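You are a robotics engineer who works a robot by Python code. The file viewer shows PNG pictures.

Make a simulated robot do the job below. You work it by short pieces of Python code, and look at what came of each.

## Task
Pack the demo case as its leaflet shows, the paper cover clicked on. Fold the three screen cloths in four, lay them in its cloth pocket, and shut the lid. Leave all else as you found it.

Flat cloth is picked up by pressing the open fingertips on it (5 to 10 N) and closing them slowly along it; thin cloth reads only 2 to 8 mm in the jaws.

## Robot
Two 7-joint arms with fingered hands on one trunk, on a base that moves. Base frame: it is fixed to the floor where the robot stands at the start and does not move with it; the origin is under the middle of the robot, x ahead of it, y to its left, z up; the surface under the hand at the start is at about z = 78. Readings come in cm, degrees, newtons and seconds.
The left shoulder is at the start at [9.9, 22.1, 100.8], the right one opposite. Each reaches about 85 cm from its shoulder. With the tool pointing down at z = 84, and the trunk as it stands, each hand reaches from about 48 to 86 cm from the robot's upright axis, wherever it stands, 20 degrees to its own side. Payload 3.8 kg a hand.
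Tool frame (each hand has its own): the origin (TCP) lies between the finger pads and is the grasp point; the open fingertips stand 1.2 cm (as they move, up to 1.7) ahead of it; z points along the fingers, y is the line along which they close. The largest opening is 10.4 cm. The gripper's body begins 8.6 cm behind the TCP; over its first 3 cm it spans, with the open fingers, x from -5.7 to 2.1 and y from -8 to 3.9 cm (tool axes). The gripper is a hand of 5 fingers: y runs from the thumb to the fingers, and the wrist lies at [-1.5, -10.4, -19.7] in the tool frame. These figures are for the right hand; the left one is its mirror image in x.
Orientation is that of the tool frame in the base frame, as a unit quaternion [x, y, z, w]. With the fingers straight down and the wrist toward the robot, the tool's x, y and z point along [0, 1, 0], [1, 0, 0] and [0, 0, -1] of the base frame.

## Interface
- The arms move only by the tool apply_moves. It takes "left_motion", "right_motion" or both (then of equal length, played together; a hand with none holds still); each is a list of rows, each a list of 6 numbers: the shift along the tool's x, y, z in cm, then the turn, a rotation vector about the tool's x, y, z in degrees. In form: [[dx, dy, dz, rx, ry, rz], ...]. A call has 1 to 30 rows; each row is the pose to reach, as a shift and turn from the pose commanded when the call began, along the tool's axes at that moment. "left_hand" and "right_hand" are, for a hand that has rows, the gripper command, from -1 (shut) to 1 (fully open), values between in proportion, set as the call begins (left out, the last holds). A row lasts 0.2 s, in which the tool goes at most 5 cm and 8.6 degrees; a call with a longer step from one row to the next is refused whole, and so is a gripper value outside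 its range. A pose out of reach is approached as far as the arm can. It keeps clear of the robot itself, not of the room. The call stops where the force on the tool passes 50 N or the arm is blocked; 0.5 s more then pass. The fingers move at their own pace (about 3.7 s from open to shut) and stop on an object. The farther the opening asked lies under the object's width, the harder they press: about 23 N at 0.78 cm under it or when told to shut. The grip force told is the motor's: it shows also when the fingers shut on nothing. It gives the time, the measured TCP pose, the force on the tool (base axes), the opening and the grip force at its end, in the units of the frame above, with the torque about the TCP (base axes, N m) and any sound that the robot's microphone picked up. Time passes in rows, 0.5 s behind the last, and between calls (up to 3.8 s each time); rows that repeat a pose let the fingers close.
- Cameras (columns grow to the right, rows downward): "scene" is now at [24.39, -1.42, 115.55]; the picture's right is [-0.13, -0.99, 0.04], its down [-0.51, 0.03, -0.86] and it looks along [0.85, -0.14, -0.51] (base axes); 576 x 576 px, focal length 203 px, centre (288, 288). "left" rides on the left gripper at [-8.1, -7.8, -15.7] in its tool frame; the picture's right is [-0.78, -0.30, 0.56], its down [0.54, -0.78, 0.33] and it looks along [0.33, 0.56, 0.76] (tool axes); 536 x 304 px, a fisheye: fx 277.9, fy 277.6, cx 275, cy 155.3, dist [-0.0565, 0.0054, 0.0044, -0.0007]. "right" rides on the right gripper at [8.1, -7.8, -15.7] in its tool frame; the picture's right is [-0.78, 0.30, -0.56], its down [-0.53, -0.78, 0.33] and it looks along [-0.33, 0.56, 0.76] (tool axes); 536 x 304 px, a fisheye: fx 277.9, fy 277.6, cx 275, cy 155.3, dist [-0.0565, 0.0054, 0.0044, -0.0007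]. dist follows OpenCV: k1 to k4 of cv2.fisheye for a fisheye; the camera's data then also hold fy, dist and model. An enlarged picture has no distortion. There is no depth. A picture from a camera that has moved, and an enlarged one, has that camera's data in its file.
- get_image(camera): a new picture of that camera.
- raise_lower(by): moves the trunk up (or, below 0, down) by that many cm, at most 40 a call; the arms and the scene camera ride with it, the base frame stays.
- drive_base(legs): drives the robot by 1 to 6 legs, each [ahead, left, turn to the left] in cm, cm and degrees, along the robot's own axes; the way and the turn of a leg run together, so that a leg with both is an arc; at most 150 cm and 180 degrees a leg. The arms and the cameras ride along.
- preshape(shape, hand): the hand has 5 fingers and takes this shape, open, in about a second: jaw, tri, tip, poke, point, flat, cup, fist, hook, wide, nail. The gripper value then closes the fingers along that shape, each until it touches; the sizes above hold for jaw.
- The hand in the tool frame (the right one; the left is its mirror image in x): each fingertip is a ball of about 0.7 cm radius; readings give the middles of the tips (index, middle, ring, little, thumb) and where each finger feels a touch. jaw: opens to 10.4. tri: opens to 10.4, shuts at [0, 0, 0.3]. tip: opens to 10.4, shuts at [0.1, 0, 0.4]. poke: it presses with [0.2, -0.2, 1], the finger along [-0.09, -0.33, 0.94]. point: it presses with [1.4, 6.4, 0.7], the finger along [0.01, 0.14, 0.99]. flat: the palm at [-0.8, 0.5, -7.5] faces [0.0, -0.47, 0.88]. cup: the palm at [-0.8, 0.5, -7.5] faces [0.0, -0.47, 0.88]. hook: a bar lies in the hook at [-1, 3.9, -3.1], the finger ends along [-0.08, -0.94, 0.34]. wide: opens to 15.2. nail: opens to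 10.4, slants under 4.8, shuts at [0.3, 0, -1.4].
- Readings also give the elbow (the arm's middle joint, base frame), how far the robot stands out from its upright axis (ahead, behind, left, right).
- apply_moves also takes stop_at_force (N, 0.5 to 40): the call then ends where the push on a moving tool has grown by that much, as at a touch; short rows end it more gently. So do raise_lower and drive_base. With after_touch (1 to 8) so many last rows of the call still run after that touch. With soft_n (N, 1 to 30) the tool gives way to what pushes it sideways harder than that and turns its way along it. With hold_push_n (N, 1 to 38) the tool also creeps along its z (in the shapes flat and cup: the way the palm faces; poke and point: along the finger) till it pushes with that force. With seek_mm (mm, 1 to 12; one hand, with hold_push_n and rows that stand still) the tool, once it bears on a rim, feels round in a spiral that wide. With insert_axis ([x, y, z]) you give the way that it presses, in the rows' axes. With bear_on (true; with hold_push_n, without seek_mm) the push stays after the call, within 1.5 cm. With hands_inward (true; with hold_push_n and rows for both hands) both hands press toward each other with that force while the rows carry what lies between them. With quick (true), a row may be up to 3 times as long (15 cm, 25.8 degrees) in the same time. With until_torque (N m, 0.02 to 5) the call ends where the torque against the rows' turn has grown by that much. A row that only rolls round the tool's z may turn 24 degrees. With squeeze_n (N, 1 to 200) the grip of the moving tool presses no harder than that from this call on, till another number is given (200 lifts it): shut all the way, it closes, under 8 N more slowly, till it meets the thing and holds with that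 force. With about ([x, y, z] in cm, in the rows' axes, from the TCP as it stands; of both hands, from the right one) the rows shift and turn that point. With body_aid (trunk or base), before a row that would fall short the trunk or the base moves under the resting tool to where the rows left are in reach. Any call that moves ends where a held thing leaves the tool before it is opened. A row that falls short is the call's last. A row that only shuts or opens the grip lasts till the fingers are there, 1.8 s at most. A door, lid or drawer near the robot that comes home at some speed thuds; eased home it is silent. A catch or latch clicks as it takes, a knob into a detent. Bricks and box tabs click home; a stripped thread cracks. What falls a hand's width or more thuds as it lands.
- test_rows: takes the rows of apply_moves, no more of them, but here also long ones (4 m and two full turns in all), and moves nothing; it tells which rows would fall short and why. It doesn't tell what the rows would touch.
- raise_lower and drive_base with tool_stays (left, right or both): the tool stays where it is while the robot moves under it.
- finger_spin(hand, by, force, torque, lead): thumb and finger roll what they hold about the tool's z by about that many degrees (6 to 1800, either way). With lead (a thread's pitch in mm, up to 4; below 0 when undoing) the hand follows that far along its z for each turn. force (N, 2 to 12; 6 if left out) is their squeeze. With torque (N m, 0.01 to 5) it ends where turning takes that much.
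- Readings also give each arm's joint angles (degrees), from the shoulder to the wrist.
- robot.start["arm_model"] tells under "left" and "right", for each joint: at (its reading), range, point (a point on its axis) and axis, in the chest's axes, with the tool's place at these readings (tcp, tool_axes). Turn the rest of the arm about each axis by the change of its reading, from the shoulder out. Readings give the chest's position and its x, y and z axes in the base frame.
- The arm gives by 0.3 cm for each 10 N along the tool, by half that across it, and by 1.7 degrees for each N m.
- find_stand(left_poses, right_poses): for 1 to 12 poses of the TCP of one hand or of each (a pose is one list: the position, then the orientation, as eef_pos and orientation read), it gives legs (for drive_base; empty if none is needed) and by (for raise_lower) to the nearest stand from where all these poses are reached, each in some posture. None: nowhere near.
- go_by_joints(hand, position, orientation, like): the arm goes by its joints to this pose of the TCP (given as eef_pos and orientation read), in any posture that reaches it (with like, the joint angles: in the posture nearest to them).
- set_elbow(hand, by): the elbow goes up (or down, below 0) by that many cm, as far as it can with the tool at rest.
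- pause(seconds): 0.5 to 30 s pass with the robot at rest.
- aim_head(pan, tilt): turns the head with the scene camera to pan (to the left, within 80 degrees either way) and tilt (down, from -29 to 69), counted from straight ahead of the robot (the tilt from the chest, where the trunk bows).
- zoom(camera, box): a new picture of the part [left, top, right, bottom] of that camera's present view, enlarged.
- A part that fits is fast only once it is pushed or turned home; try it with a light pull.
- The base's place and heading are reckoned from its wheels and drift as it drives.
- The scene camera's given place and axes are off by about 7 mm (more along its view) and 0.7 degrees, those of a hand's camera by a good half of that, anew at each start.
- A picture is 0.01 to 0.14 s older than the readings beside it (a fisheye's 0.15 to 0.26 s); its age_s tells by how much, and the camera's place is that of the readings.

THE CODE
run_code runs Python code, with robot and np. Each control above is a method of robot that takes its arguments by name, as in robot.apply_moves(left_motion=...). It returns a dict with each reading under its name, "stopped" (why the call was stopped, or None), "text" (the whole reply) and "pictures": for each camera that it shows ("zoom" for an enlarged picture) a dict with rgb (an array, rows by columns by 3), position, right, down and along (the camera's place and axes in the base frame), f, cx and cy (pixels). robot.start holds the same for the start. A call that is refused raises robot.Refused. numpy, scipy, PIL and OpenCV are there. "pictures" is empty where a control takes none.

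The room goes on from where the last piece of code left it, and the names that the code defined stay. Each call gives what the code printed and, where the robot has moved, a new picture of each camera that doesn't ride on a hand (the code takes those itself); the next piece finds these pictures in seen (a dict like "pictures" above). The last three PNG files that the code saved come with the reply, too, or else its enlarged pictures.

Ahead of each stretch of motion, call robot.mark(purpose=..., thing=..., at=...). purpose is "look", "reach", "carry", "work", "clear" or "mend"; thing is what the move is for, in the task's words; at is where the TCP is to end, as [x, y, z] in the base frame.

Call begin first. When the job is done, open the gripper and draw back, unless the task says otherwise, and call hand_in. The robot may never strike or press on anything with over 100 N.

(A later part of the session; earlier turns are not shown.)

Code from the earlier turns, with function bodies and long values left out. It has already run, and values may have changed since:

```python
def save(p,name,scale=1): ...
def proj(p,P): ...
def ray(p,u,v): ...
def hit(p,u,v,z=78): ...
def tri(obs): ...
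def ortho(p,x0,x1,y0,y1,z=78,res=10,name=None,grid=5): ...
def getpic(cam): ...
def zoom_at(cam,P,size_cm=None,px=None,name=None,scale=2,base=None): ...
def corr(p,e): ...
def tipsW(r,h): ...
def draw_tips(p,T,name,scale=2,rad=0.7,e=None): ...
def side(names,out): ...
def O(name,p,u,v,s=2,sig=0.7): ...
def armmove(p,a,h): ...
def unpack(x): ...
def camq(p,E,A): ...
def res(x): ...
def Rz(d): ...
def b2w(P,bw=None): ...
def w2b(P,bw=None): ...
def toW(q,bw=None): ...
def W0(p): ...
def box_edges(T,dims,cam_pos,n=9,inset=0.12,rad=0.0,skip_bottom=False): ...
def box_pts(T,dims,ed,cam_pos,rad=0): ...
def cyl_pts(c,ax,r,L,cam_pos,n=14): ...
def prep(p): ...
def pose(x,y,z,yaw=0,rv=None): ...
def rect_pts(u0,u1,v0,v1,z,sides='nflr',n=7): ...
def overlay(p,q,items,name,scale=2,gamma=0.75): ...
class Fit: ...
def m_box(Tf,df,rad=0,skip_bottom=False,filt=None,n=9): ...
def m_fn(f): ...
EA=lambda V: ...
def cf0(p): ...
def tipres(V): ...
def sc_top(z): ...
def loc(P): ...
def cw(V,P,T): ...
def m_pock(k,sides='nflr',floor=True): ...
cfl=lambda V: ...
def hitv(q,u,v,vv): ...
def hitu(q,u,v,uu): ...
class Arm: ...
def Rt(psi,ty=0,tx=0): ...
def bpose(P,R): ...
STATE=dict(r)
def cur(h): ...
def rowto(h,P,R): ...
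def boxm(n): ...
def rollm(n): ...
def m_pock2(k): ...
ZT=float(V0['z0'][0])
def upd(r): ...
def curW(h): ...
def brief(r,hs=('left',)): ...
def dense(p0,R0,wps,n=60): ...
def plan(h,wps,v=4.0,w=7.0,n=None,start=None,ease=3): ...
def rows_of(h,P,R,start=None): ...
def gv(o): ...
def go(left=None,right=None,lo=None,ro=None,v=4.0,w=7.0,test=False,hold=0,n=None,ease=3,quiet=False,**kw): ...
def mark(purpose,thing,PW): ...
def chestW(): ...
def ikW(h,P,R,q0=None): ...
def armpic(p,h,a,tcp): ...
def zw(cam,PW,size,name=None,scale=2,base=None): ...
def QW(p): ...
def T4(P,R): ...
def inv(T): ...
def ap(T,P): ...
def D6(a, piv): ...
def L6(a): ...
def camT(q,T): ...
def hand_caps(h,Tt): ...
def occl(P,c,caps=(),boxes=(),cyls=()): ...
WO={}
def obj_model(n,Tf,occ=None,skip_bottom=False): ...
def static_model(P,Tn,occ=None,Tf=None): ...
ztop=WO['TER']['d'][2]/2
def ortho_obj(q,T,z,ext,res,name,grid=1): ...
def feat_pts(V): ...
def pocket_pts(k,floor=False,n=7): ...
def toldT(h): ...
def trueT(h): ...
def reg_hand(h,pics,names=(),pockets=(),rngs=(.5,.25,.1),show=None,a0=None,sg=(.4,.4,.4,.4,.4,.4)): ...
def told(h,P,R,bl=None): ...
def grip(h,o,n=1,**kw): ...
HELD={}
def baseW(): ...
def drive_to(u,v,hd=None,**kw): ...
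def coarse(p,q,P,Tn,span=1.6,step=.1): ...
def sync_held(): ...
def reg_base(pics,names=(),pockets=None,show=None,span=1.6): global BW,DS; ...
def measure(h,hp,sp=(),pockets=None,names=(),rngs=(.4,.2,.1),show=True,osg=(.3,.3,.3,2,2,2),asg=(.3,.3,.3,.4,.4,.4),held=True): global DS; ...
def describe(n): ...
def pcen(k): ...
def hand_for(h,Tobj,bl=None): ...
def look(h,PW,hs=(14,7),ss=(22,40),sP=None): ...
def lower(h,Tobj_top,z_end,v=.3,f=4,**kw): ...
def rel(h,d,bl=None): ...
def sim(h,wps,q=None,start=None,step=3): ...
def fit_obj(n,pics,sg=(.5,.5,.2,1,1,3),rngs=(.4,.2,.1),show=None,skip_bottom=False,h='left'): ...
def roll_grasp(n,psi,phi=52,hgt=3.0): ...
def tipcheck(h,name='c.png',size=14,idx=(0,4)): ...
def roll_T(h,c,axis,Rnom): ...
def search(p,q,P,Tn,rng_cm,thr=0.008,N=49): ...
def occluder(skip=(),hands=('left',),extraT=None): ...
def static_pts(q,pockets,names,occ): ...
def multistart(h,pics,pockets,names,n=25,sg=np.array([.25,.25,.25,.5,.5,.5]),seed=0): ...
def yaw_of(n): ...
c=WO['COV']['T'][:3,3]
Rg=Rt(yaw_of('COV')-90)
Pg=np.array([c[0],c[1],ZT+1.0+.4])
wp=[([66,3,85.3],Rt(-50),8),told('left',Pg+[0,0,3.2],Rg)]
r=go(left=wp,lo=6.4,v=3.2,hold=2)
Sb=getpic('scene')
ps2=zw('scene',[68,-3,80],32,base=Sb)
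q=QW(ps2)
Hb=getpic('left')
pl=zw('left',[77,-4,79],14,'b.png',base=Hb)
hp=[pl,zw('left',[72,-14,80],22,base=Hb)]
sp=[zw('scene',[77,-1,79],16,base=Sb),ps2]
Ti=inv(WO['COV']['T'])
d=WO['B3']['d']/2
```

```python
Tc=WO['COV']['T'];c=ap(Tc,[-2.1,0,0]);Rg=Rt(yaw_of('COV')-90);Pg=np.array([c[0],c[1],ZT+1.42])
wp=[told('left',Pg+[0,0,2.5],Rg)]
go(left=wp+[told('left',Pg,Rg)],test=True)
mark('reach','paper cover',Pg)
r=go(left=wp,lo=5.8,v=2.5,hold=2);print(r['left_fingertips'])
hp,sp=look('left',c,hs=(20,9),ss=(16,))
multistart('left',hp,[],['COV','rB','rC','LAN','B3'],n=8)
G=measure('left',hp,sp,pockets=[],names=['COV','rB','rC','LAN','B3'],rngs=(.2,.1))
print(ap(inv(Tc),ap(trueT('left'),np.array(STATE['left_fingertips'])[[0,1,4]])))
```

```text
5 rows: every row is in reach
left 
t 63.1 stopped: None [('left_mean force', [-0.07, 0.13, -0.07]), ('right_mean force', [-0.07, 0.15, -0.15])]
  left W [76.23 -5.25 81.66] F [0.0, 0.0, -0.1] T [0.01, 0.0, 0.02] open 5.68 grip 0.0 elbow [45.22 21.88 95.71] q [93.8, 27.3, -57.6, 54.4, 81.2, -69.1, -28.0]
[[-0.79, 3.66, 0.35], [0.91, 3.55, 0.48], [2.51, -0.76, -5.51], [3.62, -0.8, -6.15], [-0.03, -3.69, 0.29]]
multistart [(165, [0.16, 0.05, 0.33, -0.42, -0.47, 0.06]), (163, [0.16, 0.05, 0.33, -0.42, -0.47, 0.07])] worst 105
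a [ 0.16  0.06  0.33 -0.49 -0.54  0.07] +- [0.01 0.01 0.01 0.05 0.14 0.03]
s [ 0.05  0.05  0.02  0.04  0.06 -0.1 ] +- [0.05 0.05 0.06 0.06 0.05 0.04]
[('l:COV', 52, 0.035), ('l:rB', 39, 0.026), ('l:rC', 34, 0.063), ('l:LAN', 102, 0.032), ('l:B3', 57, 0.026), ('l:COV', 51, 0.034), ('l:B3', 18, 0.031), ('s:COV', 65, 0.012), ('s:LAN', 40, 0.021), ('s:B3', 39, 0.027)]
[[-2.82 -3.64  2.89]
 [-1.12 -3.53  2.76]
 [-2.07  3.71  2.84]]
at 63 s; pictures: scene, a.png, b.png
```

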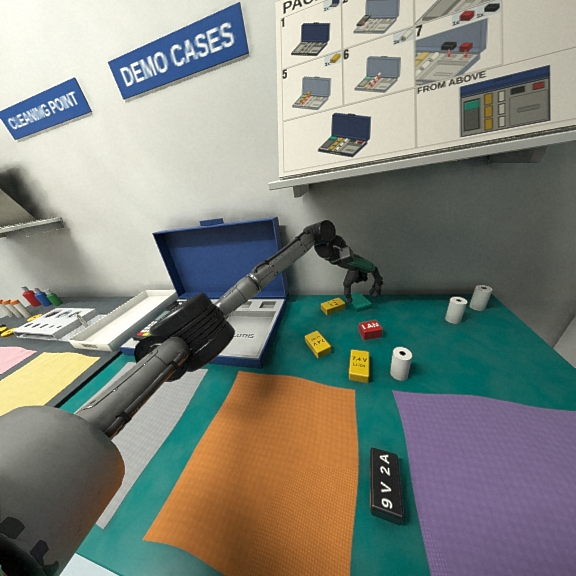

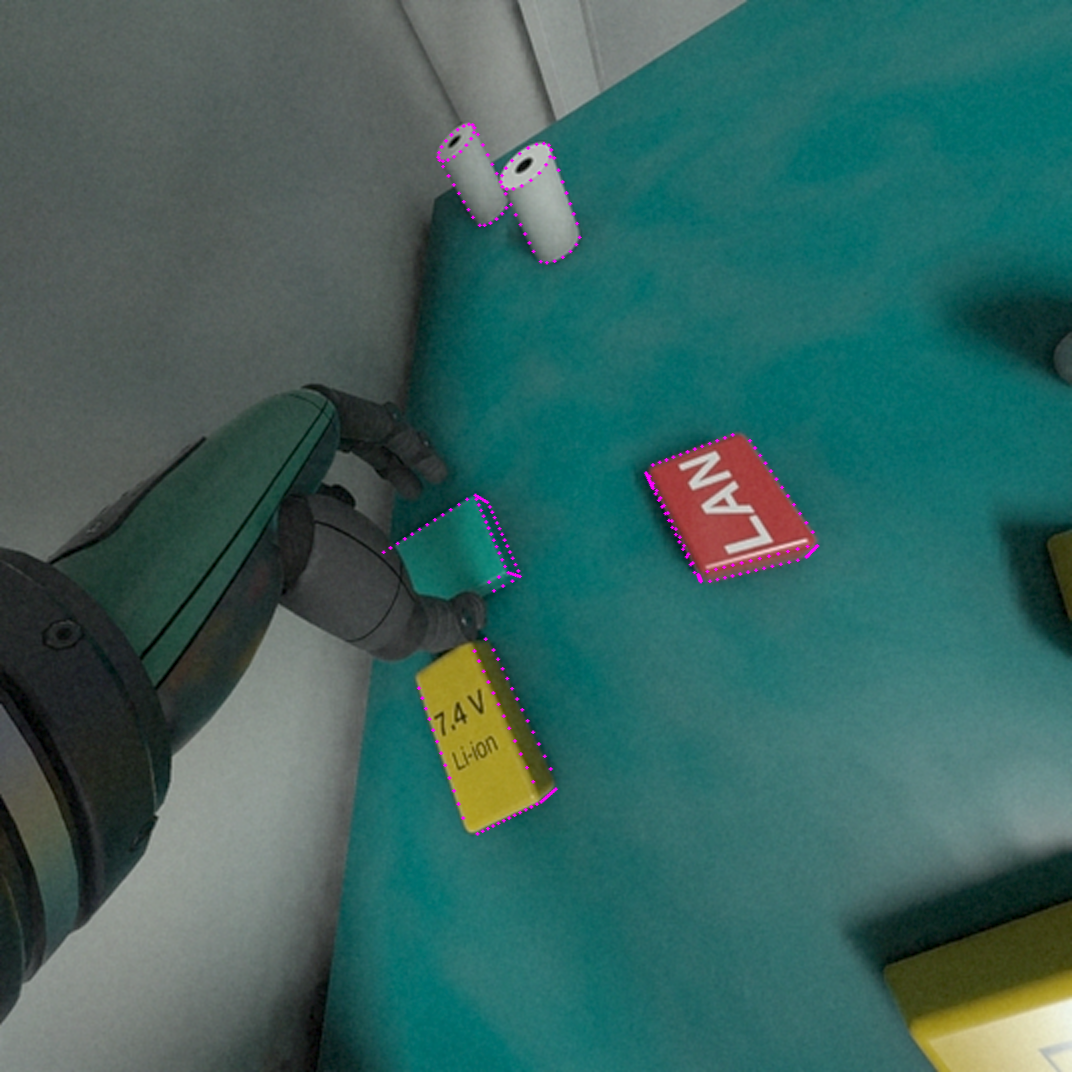

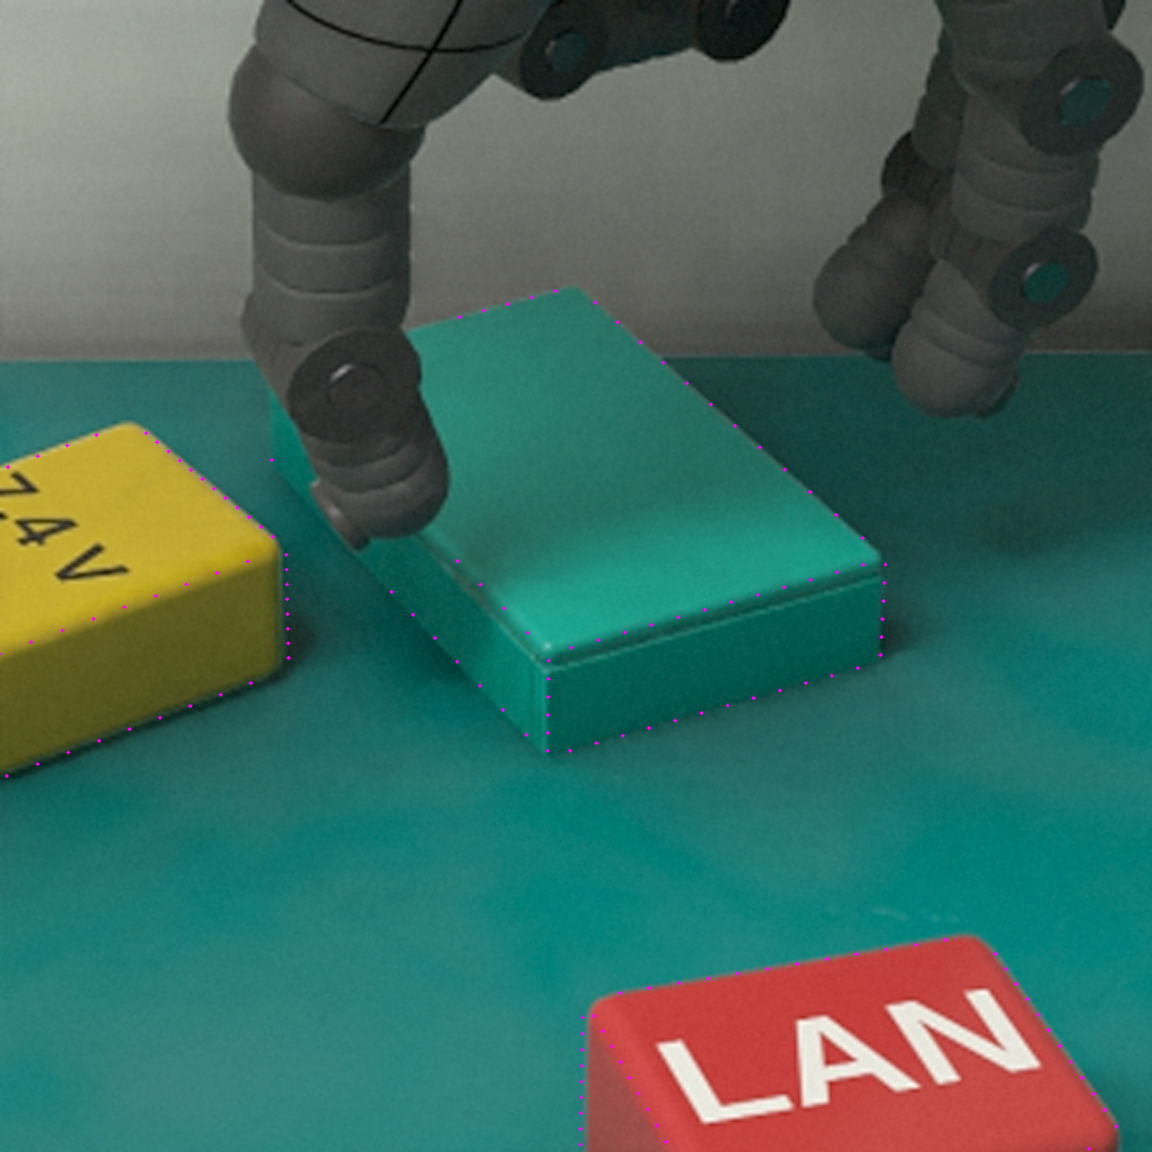

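```python
r=go(left=[told('left',Pg+[0,0,-.02],Rg)],v=1.0,stop_at_force=4)
r=grip('left',3.4,squeeze_n=18)
HELD['left']=('COV',inv(trueT('left'))@WO['COV']['T'])
hp,sp=look('left',WO['COV']['T'][:3,3],hs=(9,16),ss=(16,))
G=measure('left',hp,sp,pockets=[],names=['B3','LAN'],asg=.08,osg=(.3,.3,.1,2,2,3))
```

```text
t 64.6 stopped: None []
  left W [76.12 -5.39 79.13] F [0.3, 0.2, 0.1] T [-0.02, 0.03, -0.02] open 5.68 grip 0.1 elbow [45.05 21.63 94.61] q [91.6, 26.7, -57.8, 53.6, 80.6, -67.4, -29.4]
t 65.9 stopped: None [('left_mean force', [0.18, 0.05, 0.1]), ('left_touch', [[-0.85, 2.36, 0.35], [0.75, 2.41, 0.28], None, None, [0.0, -2.17, 0.28]]), ('right_mean force', [-0.09, 0.17, -0.18])]
  left W [76.13 -5.36 79.14] F [0.3, 0.0, 0.1] T [0.0, 0.04, -0.01] open 4.14 grip 17.4 elbow [45.05 21.63 94.61] q [91.6, 26.7, -57.8, 53.6, 80.6, -67.5, -29.4]
  tips [[-0.94, 2.78, 0.39], [0.85, 2.73, 0.31], [2.54, -0.75, -6.29], [3.55, -0.79, -6.74], [0.02, -2.66, 0.19]]
a [ 0.22  0.15  0.28 -0.55 -0.55  0.23] +- [0.01 0.01 0.02 0.08 0.07 0.05]
s [ 0.08  0.07  0.02  0.04  0.07 -0.12] +- [0.06 0.06 0.06 0.06 0.05 0.05]
o [ 0.06 -0.22 -0.01  0.39 -3.61  0.56] +- [0.02 0.03 0.04 0.57 0.38 0.23]
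[('l:B3', 27, 0.027), ('l:COV', 34, 0.016), ('l:B3', 61, 0.028), ('l:LAN', 67, 0.028), ('l:COV', 34, 0.017), ('s:B3', 47, 0.025), ('s:LAN', 21, 0.009), ('s:COV', 40, 0.026)]
in hand [2.23 0.17 0.68]
COV at [78.42 -4.37 78.75] yaw 27.64 pitch 3.57 roll 0.31
at 66 s; pictures: scene, a.png, b.png
```

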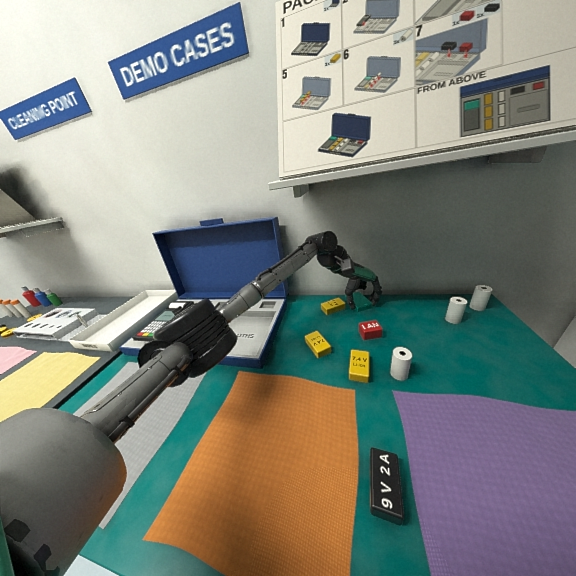

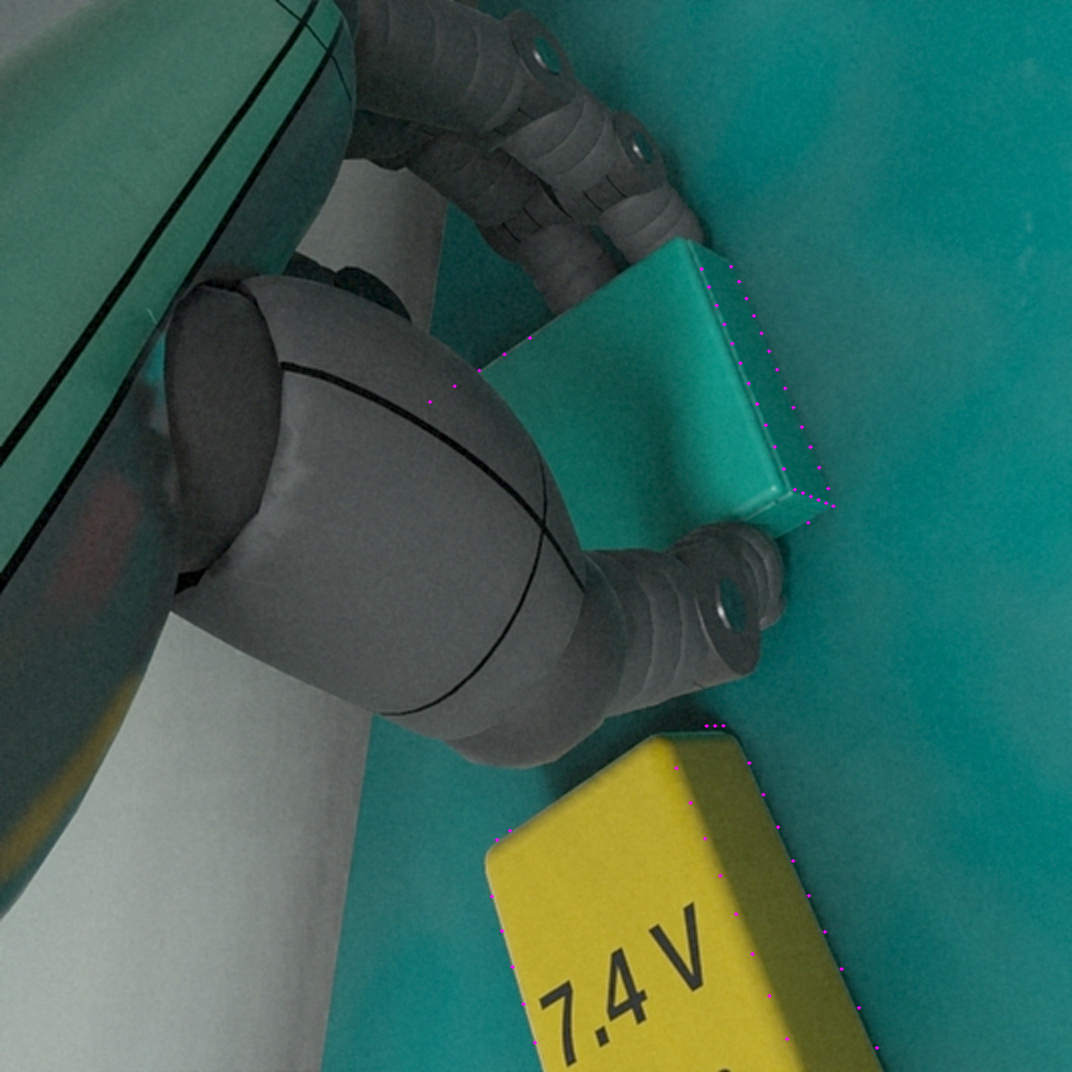

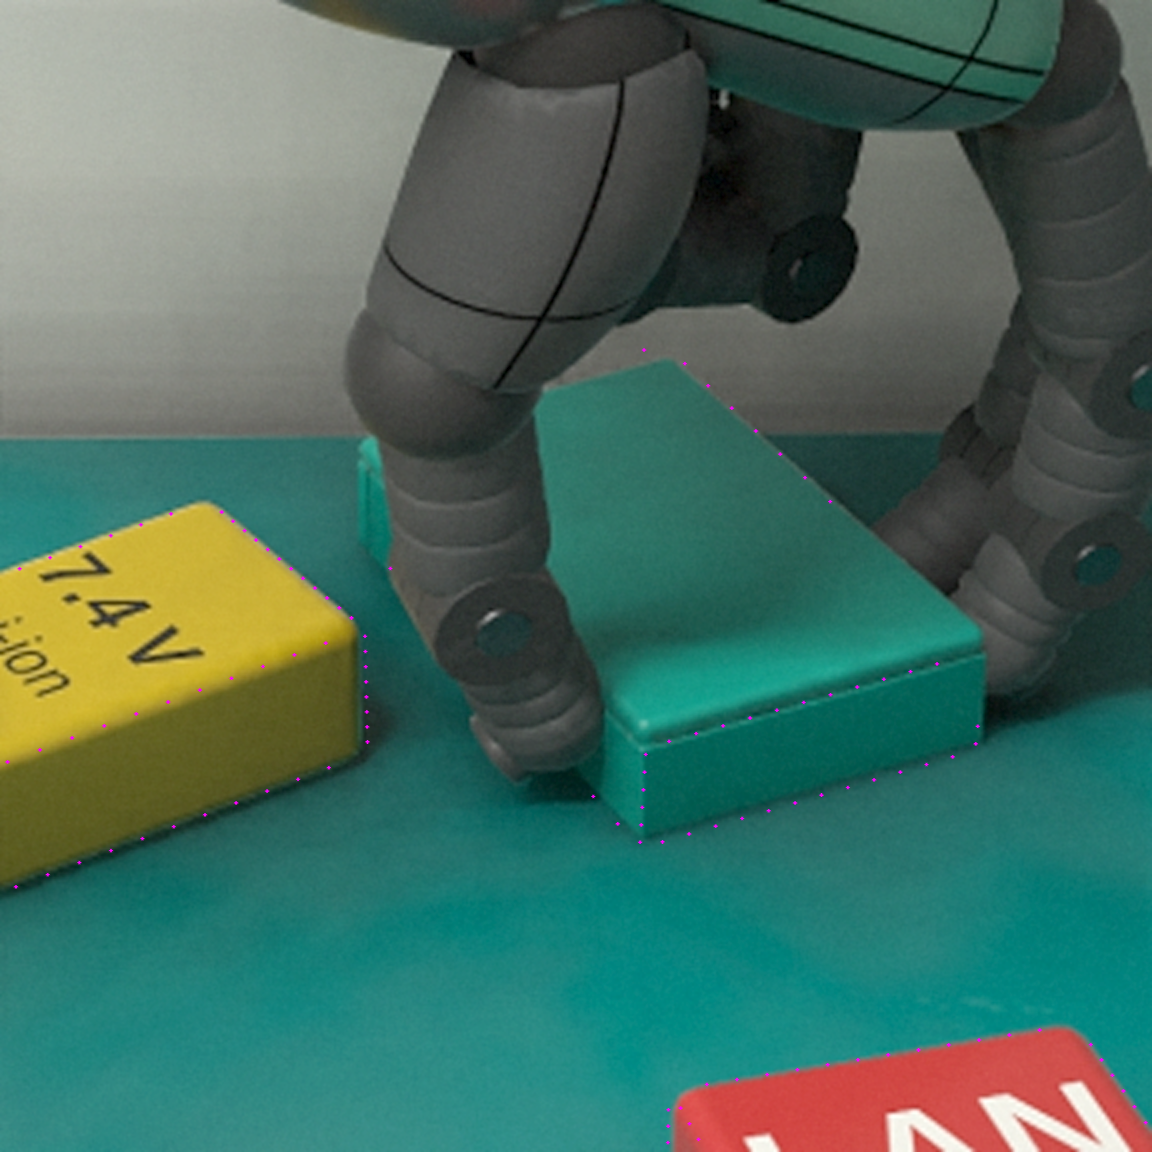

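```python
def obj_model(n,Tf,occ=None,skip_bottom=False):
    o=WO[n]
    def mf(V,c):
        if o['kind']=='box':
            ed=box_edges(Tf(V),o['d'],c,n=14,inset=.06 if o['rad']<.1 else .1,skip_bottom=skip_bottom)
            if n=='COV': ed=[e for e in ed if not(e[2] and e[1]!=2)]
            if o['rad']>.1: ed=[e for e in ed if not e[2]]
            def f(V,c):
                T=Tf(V);P,Tn=box_pts(T,o['d'],ed,c,o['rad'])
                if 'feat' in o: P=np.vstack([P,ap(T,o['feat'][0])]);Tn=np.vstack([Tn,o['feat'][1]@T[:3,:3].T])
                return P,Tn
        else:
            def f(V,c): T=Tf(V);return cyl_pts(T[:3,3],T[:3,0],o['d'][0],o['d'][1],c,n=18)
        keep=~occ(f(V,c)[0],c,n) if occ else slice(None)
        def g(V,c): P,Tn=f(V,c);return P[keep],Tn[keep]
        return g
    return mf
def hand_caps(h,Tt):
    m=1 if h=='left' else -1;tp=np.array(STATE[h+'_fingertips']);C=[]
    f=lambda x,y,z:np.array([m*x,y,z])
    C+=[(f(1.5,-10.4,-19.7),f(1.5,-5,-13),4.8),(f(0.3,-4,-12),f(0.3,1.3,-7.3),2.7),(f(3,-4,-12),f(3,1.3,-7.3),2.9)]
    th=tp[4];ip=th+[0,-.9 if th[1]>-4 else -.3,-1.8];mid=f(0,.45*th[1]-2.9,-4.4);C+=[(f(0,-2.5,-8.5),mid,1.9),(mid,ip,1.1),(ip,th,.9)]
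    for i in range(4):
        k=np.array([m*(-.9+1.85*i),2.4,-7.0]);t=tp[i]
        if t[2]<-3.5: mi=np.array([t[0],3.2,-3.8]);C+=[(k,mi,1.1),(mi,t+[0,1,1.5],1.0),(t+[0,1,1.5],t,.9)]
        else: mi=(k+t)/2+np.array([0,1.0,0]);C+=[(k,mi,1.1),(mi,t,.85)]
    C+=[(f(-8.6,-8.8,-17),f(-8.6,-8.8,-17.01),3.0)]
    return [(ap(Tt,a),ap(Tt,b),r) for a,b,r in C]
WO['COV']['T']=pose(78.35,-4.4,ZT+.8,27.5);HELD['left']=('COV',inv(trueT('left'))@WO['COV']['T'])
G=measure('left',hp,sp,pockets=[],names=['LAN'],asg=.05,osg=(.2,.2,.05,.5,.5,2),show=False)
hC=WO['COV']['d'][2]/2;tyaw=yaw_of('TER')
cc=ap(WO['TER']['T'],[5.97,0,ztop]);print(cc)
Th=pose(cc[0],cc[1],83.65+hC,tyaw+90);Tu=Th.copy();Tu[:3,3]+=[-1.5,-4,2.8]
wp=[rel('left',[0,0,4.2],2.5),([65,6,85.5],Rt(-45),8),([63,32,88.5],Rt(-12),10),hand_for('left',Tu,2.5),hand_for('left',Th)]
go(left=wp,test=True);sim('left',wp,step=4)
```

```text
a [ 0.25  0.12  0.22 -0.56 -0.55  0.22] +- [0.01 0.01 0.03 0.05 0.05 0.05]
s [ 0.06  0.08  0.02  0.06  0.06 -0.11] +- [0.07 0.06 0.06 0.07 0.06 0.06]
o [ 0.02  0.04 -0.05 -0.17 -0.05 -0.2 ] +- [0.02 0.03 0.04 0.37 0.3  0.19]
[('l:COV', 29, 0.008), ('l:LAN', 45, 0.006), ('l:COV', 29, 0.008), ('s:LAN', 21, 0.009), ('s:COV', 37, 0.016)]
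in hand [2.17 0.13 0.61]
COV at [78.38 -4.38 78.76] yaw 27.29 pitch 0.05 roll -0.18
[70.37 53.33 82.15]
19 rows: every row is in reach
left 
   [70.5  0.4 84.4] [ 91.  47. -60.  85.  80. -69.  -6.] err 0.0 elbow [42. 32. 96.] wrist [ 66.  10. 104.]
   [64.4 14.1 86.4] [ 85.  77. -56. 110.  81. -67.  13.] err 0.0 elbow [33. 43. 99.] wrist [ 57.  21. 106.]
   [63.7 29.5 88. ] [ 79.  98. -52. 109.  88. -61.  14.] err 0.0 elbow [ 24.  47. 103.] wrist [ 54.  34. 108.]
   [67.5 44.5 87.8] [ 77.  96. -52.  85.  90. -61.   4.] err 0.0 elbow [ 25.  47. 103.] wrist [ 57.  46. 108.]
   [70.  51.  84.8] [ 75.  89. -49.  67.  91. -60.  -8.] err 0.0 elbow [ 28.  46. 101.] wrist [ 60.  52. 105.]
at 66 s; pictures: scene
```

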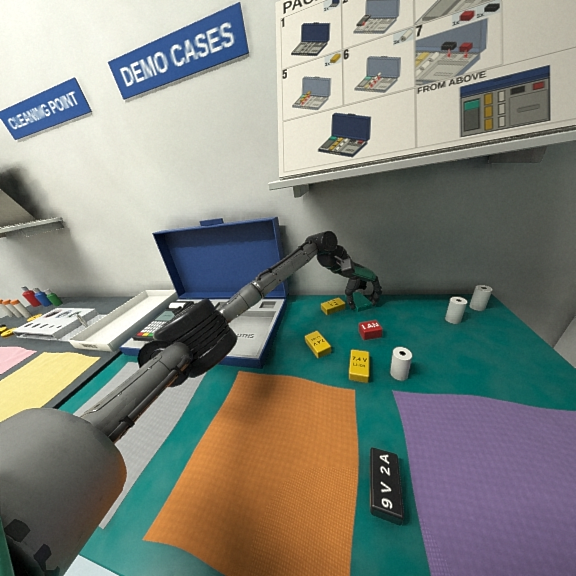

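```python
mark('carry','paper cover',wp[-1][0])
r=go(left=wp,v=3.4,hold=2)
hp,sp=look('left',cc+[0,-1,2],hs=(18,9),ss=(14,32))
hp.append(zw('left',[62,48,81],14))
PK=['b1','b2','b3','r1','r2','r3']
multistart('left',hp,PK,['TER'],n=10)
G=measure('left',hp,sp,pockets=PK,names=['TER'],osg=(.15,.15,.15,2,2,2),rngs=(.3,.15,.1));G.show(hp[1],'c.png');print(cc,tyaw)
```

```text
t 70.8 stopped: None [('left_mean force', [0.23, -0.02, -0.03]), ('left_touch', [[-0.9, 2.39, 0.34], [0.78, 2.4, 0.23], None, None, [-0.01, -2.2, 0.33]]), ('right_mean force', [0.02, 0.07, -0.06])]
  left W [69.83 51.04 85.08] F [0.0, -0.2, 0.0] T [0.03, 0.01, 0.02] open 4.08 grip 18.2 elbow [ 27.57  45.65 101.18] q [76.3, 89.6, -50.5, 67.6, 90.3, -60.6, -7.6]
multistart [(433, [0.06, 0.15, 0.2, -0.27, -0.47, 0.1]), (433, [0.06, 0.15, 0.2, -0.27, -0.47, 0.1])] worst 237
a [ 0.06  0.15  0.2  -0.25 -0.49  0.1 ] +- [0.01 0.01 0.01 0.08 0.08 0.02]
s [ 0.04  0.12  0.   -0.07 -0.   -0.01] +- [0.04 0.04 0.05 0.03 0.03 0.03]
o [ 0.    0.03 -0.05 -0.6   0.02 -0.38] +- [0.01 0.02 0.02 0.24 0.18 0.15]
[('l:b1', 21, 0.019), ('l:b2', 28, 0.011), ('l:b3', 28, 0.006), ('l:r2', 21, 0.01), ('l:r3', 28, 0.012), ('l:TER', 87, 0.01), ('l:COV', 29, 0.018), ('l:b2', 4, 0.029), ('l:b3', 20, 0.019), ('l:TER', 38, 0.012), ('l:COV', 29, 0.011), ('l:b1', 28, 0.016), ('l:b2', 28, 0.013), ('l:b3', 28, 0.01), ('l:r1', 26, 0.012), ('l:r2', 28, 0.007), ('l:r3', 23, 0.016), ('l:TER', 87, 0.01), ('l:COV', 29, 0.019), ('s:b2', 8, 0.004), ('s:b3', 6, 0.011), ('s:TER', 37, 0.012), ('s:COV', 47, 0.009), ('s:b1', 18, 0.004), ('s:b2', 28, 0.008), ('s:b3', 28, 0.01), ('s:r1', 17, 0.004), ('s:r2', 28, 0.005), ('s:r3', 15, 0.003), ('s:TER', 100, 0.007), ('s:COV', 52, 0.015)]
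in hand [2.17 0.1  0.66]
COV at [69.98 53.37 84.65] yaw 90.33 pitch 0.77 roll -0.35
[70.37 53.33 82.15] 0.5003421567465811
at 71 s; pictures: scene, a.png, b.png, c.png
```

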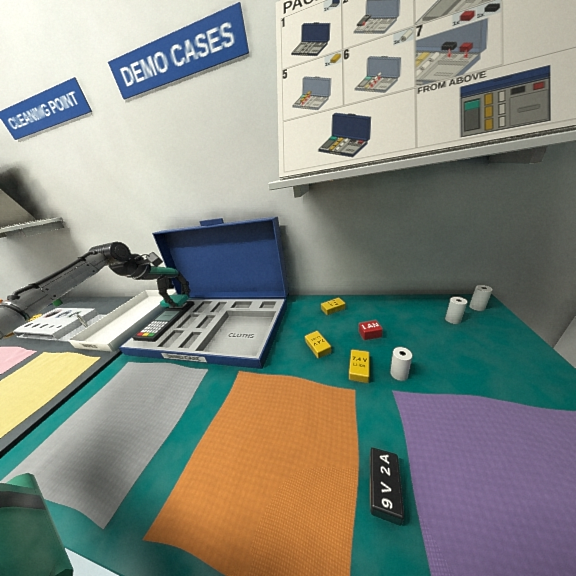

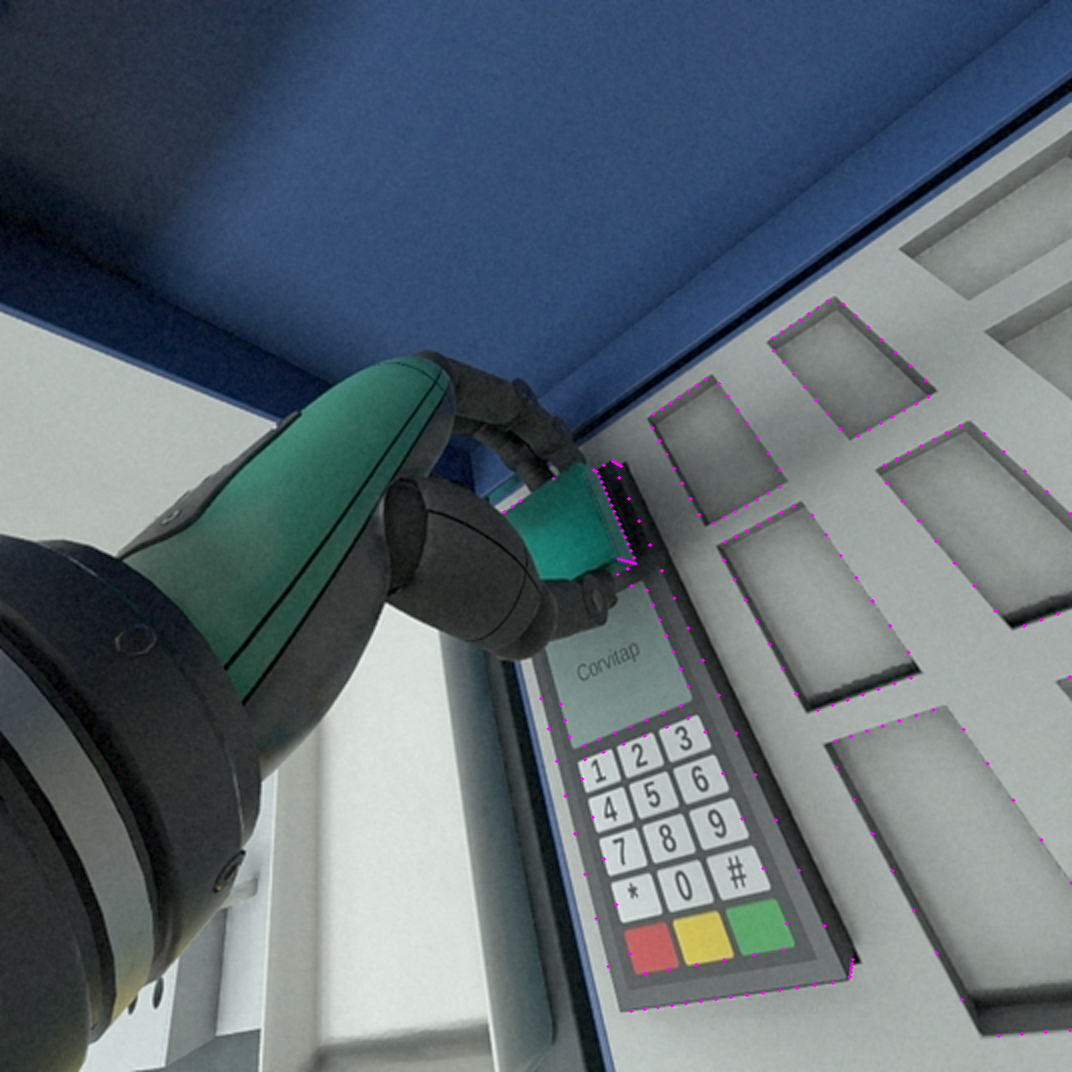

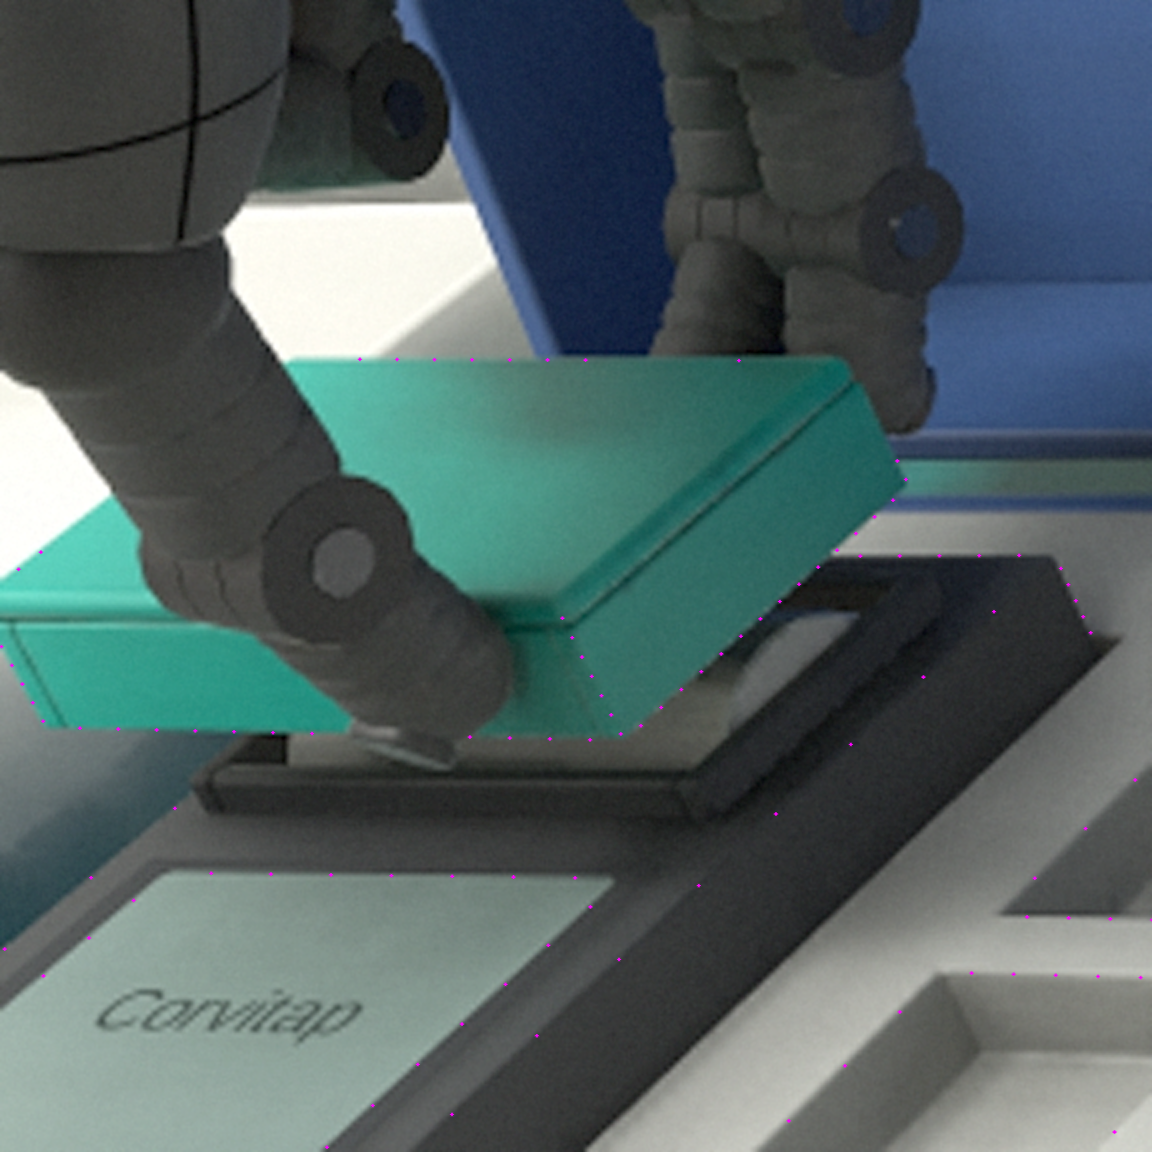

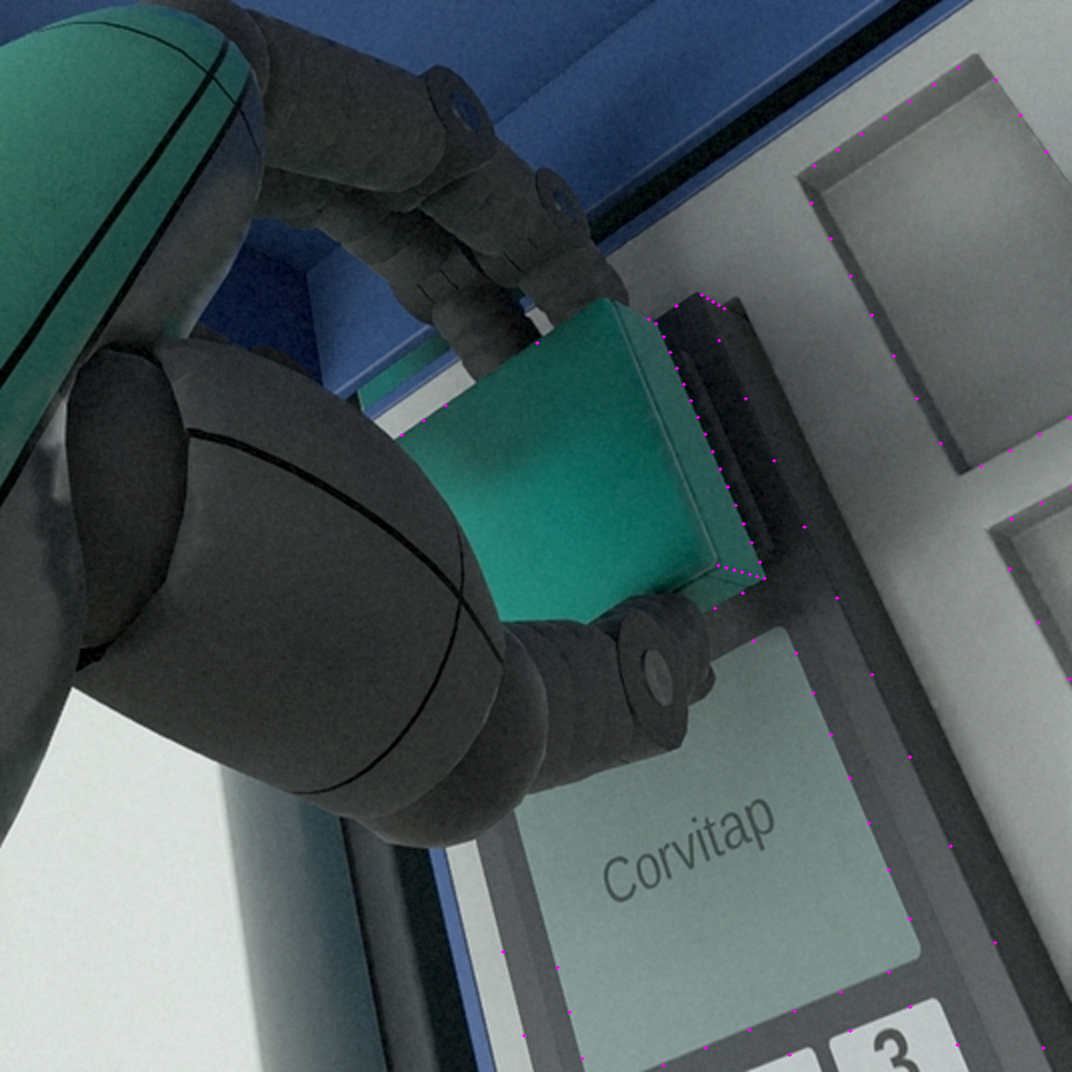

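```python
fit_obj('TER',hp+sp,sg=(.1,.1,.1,.3,.3,.5),rngs=(.12,.08));tyaw=yaw_of('TER');cc=ap(WO['TER']['T'],[5.97,0,ztop]);print(cc)
T1=pose(cc[0],cc[1],83.5+hC,tyaw+90)
mark('work','paper cover',hand_for('left',pose(cc[0],cc[1],cc[2]+hC,tyaw+90))[0])
r=lower('left',T1,cc[2]+.47+.22+hC,v=.35,f=3,hold=1)
hp,sp=look('left',cc+[0,-1,1],hs=(18,8),ss=(12,32),sP=cc+[0,0,1])
hp.append(zw('left',[62,48,81],14))
G=measure('left',hp,sp,pockets=PK,names=['TER'],osg=(.05,.05,.05,1,1,1),rngs=(.2,.12,.08),show=False);G.show(hp[1],'a.png');G.show(sp[0],'b.png');print(cc,tyaw)
```

```text
TER at [64.39 53.27 80.7 ] yaw 0.50 pitch -0.06 roll -0.12
[('TER', 87, 87, 0.009), ('TER', 38, 87, 0.014), ('TER', 87, 87, 0.009), ('TER', 36, 109, 0.009), ('TER', 99, 109, 0.008)]
[70.36 53.33 82.15]
t 72.5 stopped: None [('left_touch', [[-0.91, 2.42, 0.42], [0.9, 2.48, 0.25], None, None, [0.03, -2.23, 0.3]])]
  left W [70.23 51.01 84.07] F [0.1, 0.0, -0.1] T [0.0, 0.02, 0.01] open 4.04 grip 18.1 elbow [ 28.03  45.4  100.8 ] q [75.8, 88.2, -50.6, 65.7, 90.9, -60.1, -8.4]
a [ 0.04  0.16  0.28 -0.18 -0.51  0.13] +- [0.01 0.01 0.01 0.07 0.07 0.02]
s [ 0.01  0.1   0.03 -0.08 -0.   -0.02] +- [0.04 0.04 0.05 0.03 0.03 0.03]
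o [-0.03 -0.   -0.06 -0.04  0.63  0.47] +- [0.01 0.01 0.02 0.23 0.17 0.13]
[('l:b1', 18, 0.016), ('l:b2', 28, 0.011), ('l:b3', 28, 0.007), ('l:r2', 20, 0.005), ('l:r3', 28, 0.011), ('l:TER', 87, 0.009), ('l:COV', 30, 0.02), ('l:b3', 14, 0.015), ('l:TER', 25, 0.009), ('l:COV', 30, 0.01), ('l:b1', 28, 0.014), ('l:b2', 28, 0.01), ('l:b3', 28, 0.009), ('l:r1', 24, 0.008), ('l:r2', 28, 0.006), ('l:r3', 28, 0.014), ('l:TER', 87, 0.008), ('l:COV', 30, 0.02), ('s:b2', 8, 0.002), ('s:b3', 4, 0.005), ('s:TER', 42, 0.008), ('s:COV', 53, 0.01), ('s:b1', 19, 0.002), ('s:b2', 28, 0.007), ('s:b3', 28, 0.008), ('s:r1', 19, 0.005), ('s:r2', 28, 0.005), ('s:r3', 13, 0.003), ('s:TER', 96, 0.01), ('s:COV', 53, 0.019)]
in hand [2.14 0.1  0.72]
COV at [70.37 53.31 83.63] yaw 90.84 pitch -0.63 roll -0.04
[70.36 53.33 82.15] 0.5010753543812275
at 73 s; pictures: scene, a.png, b.png
```

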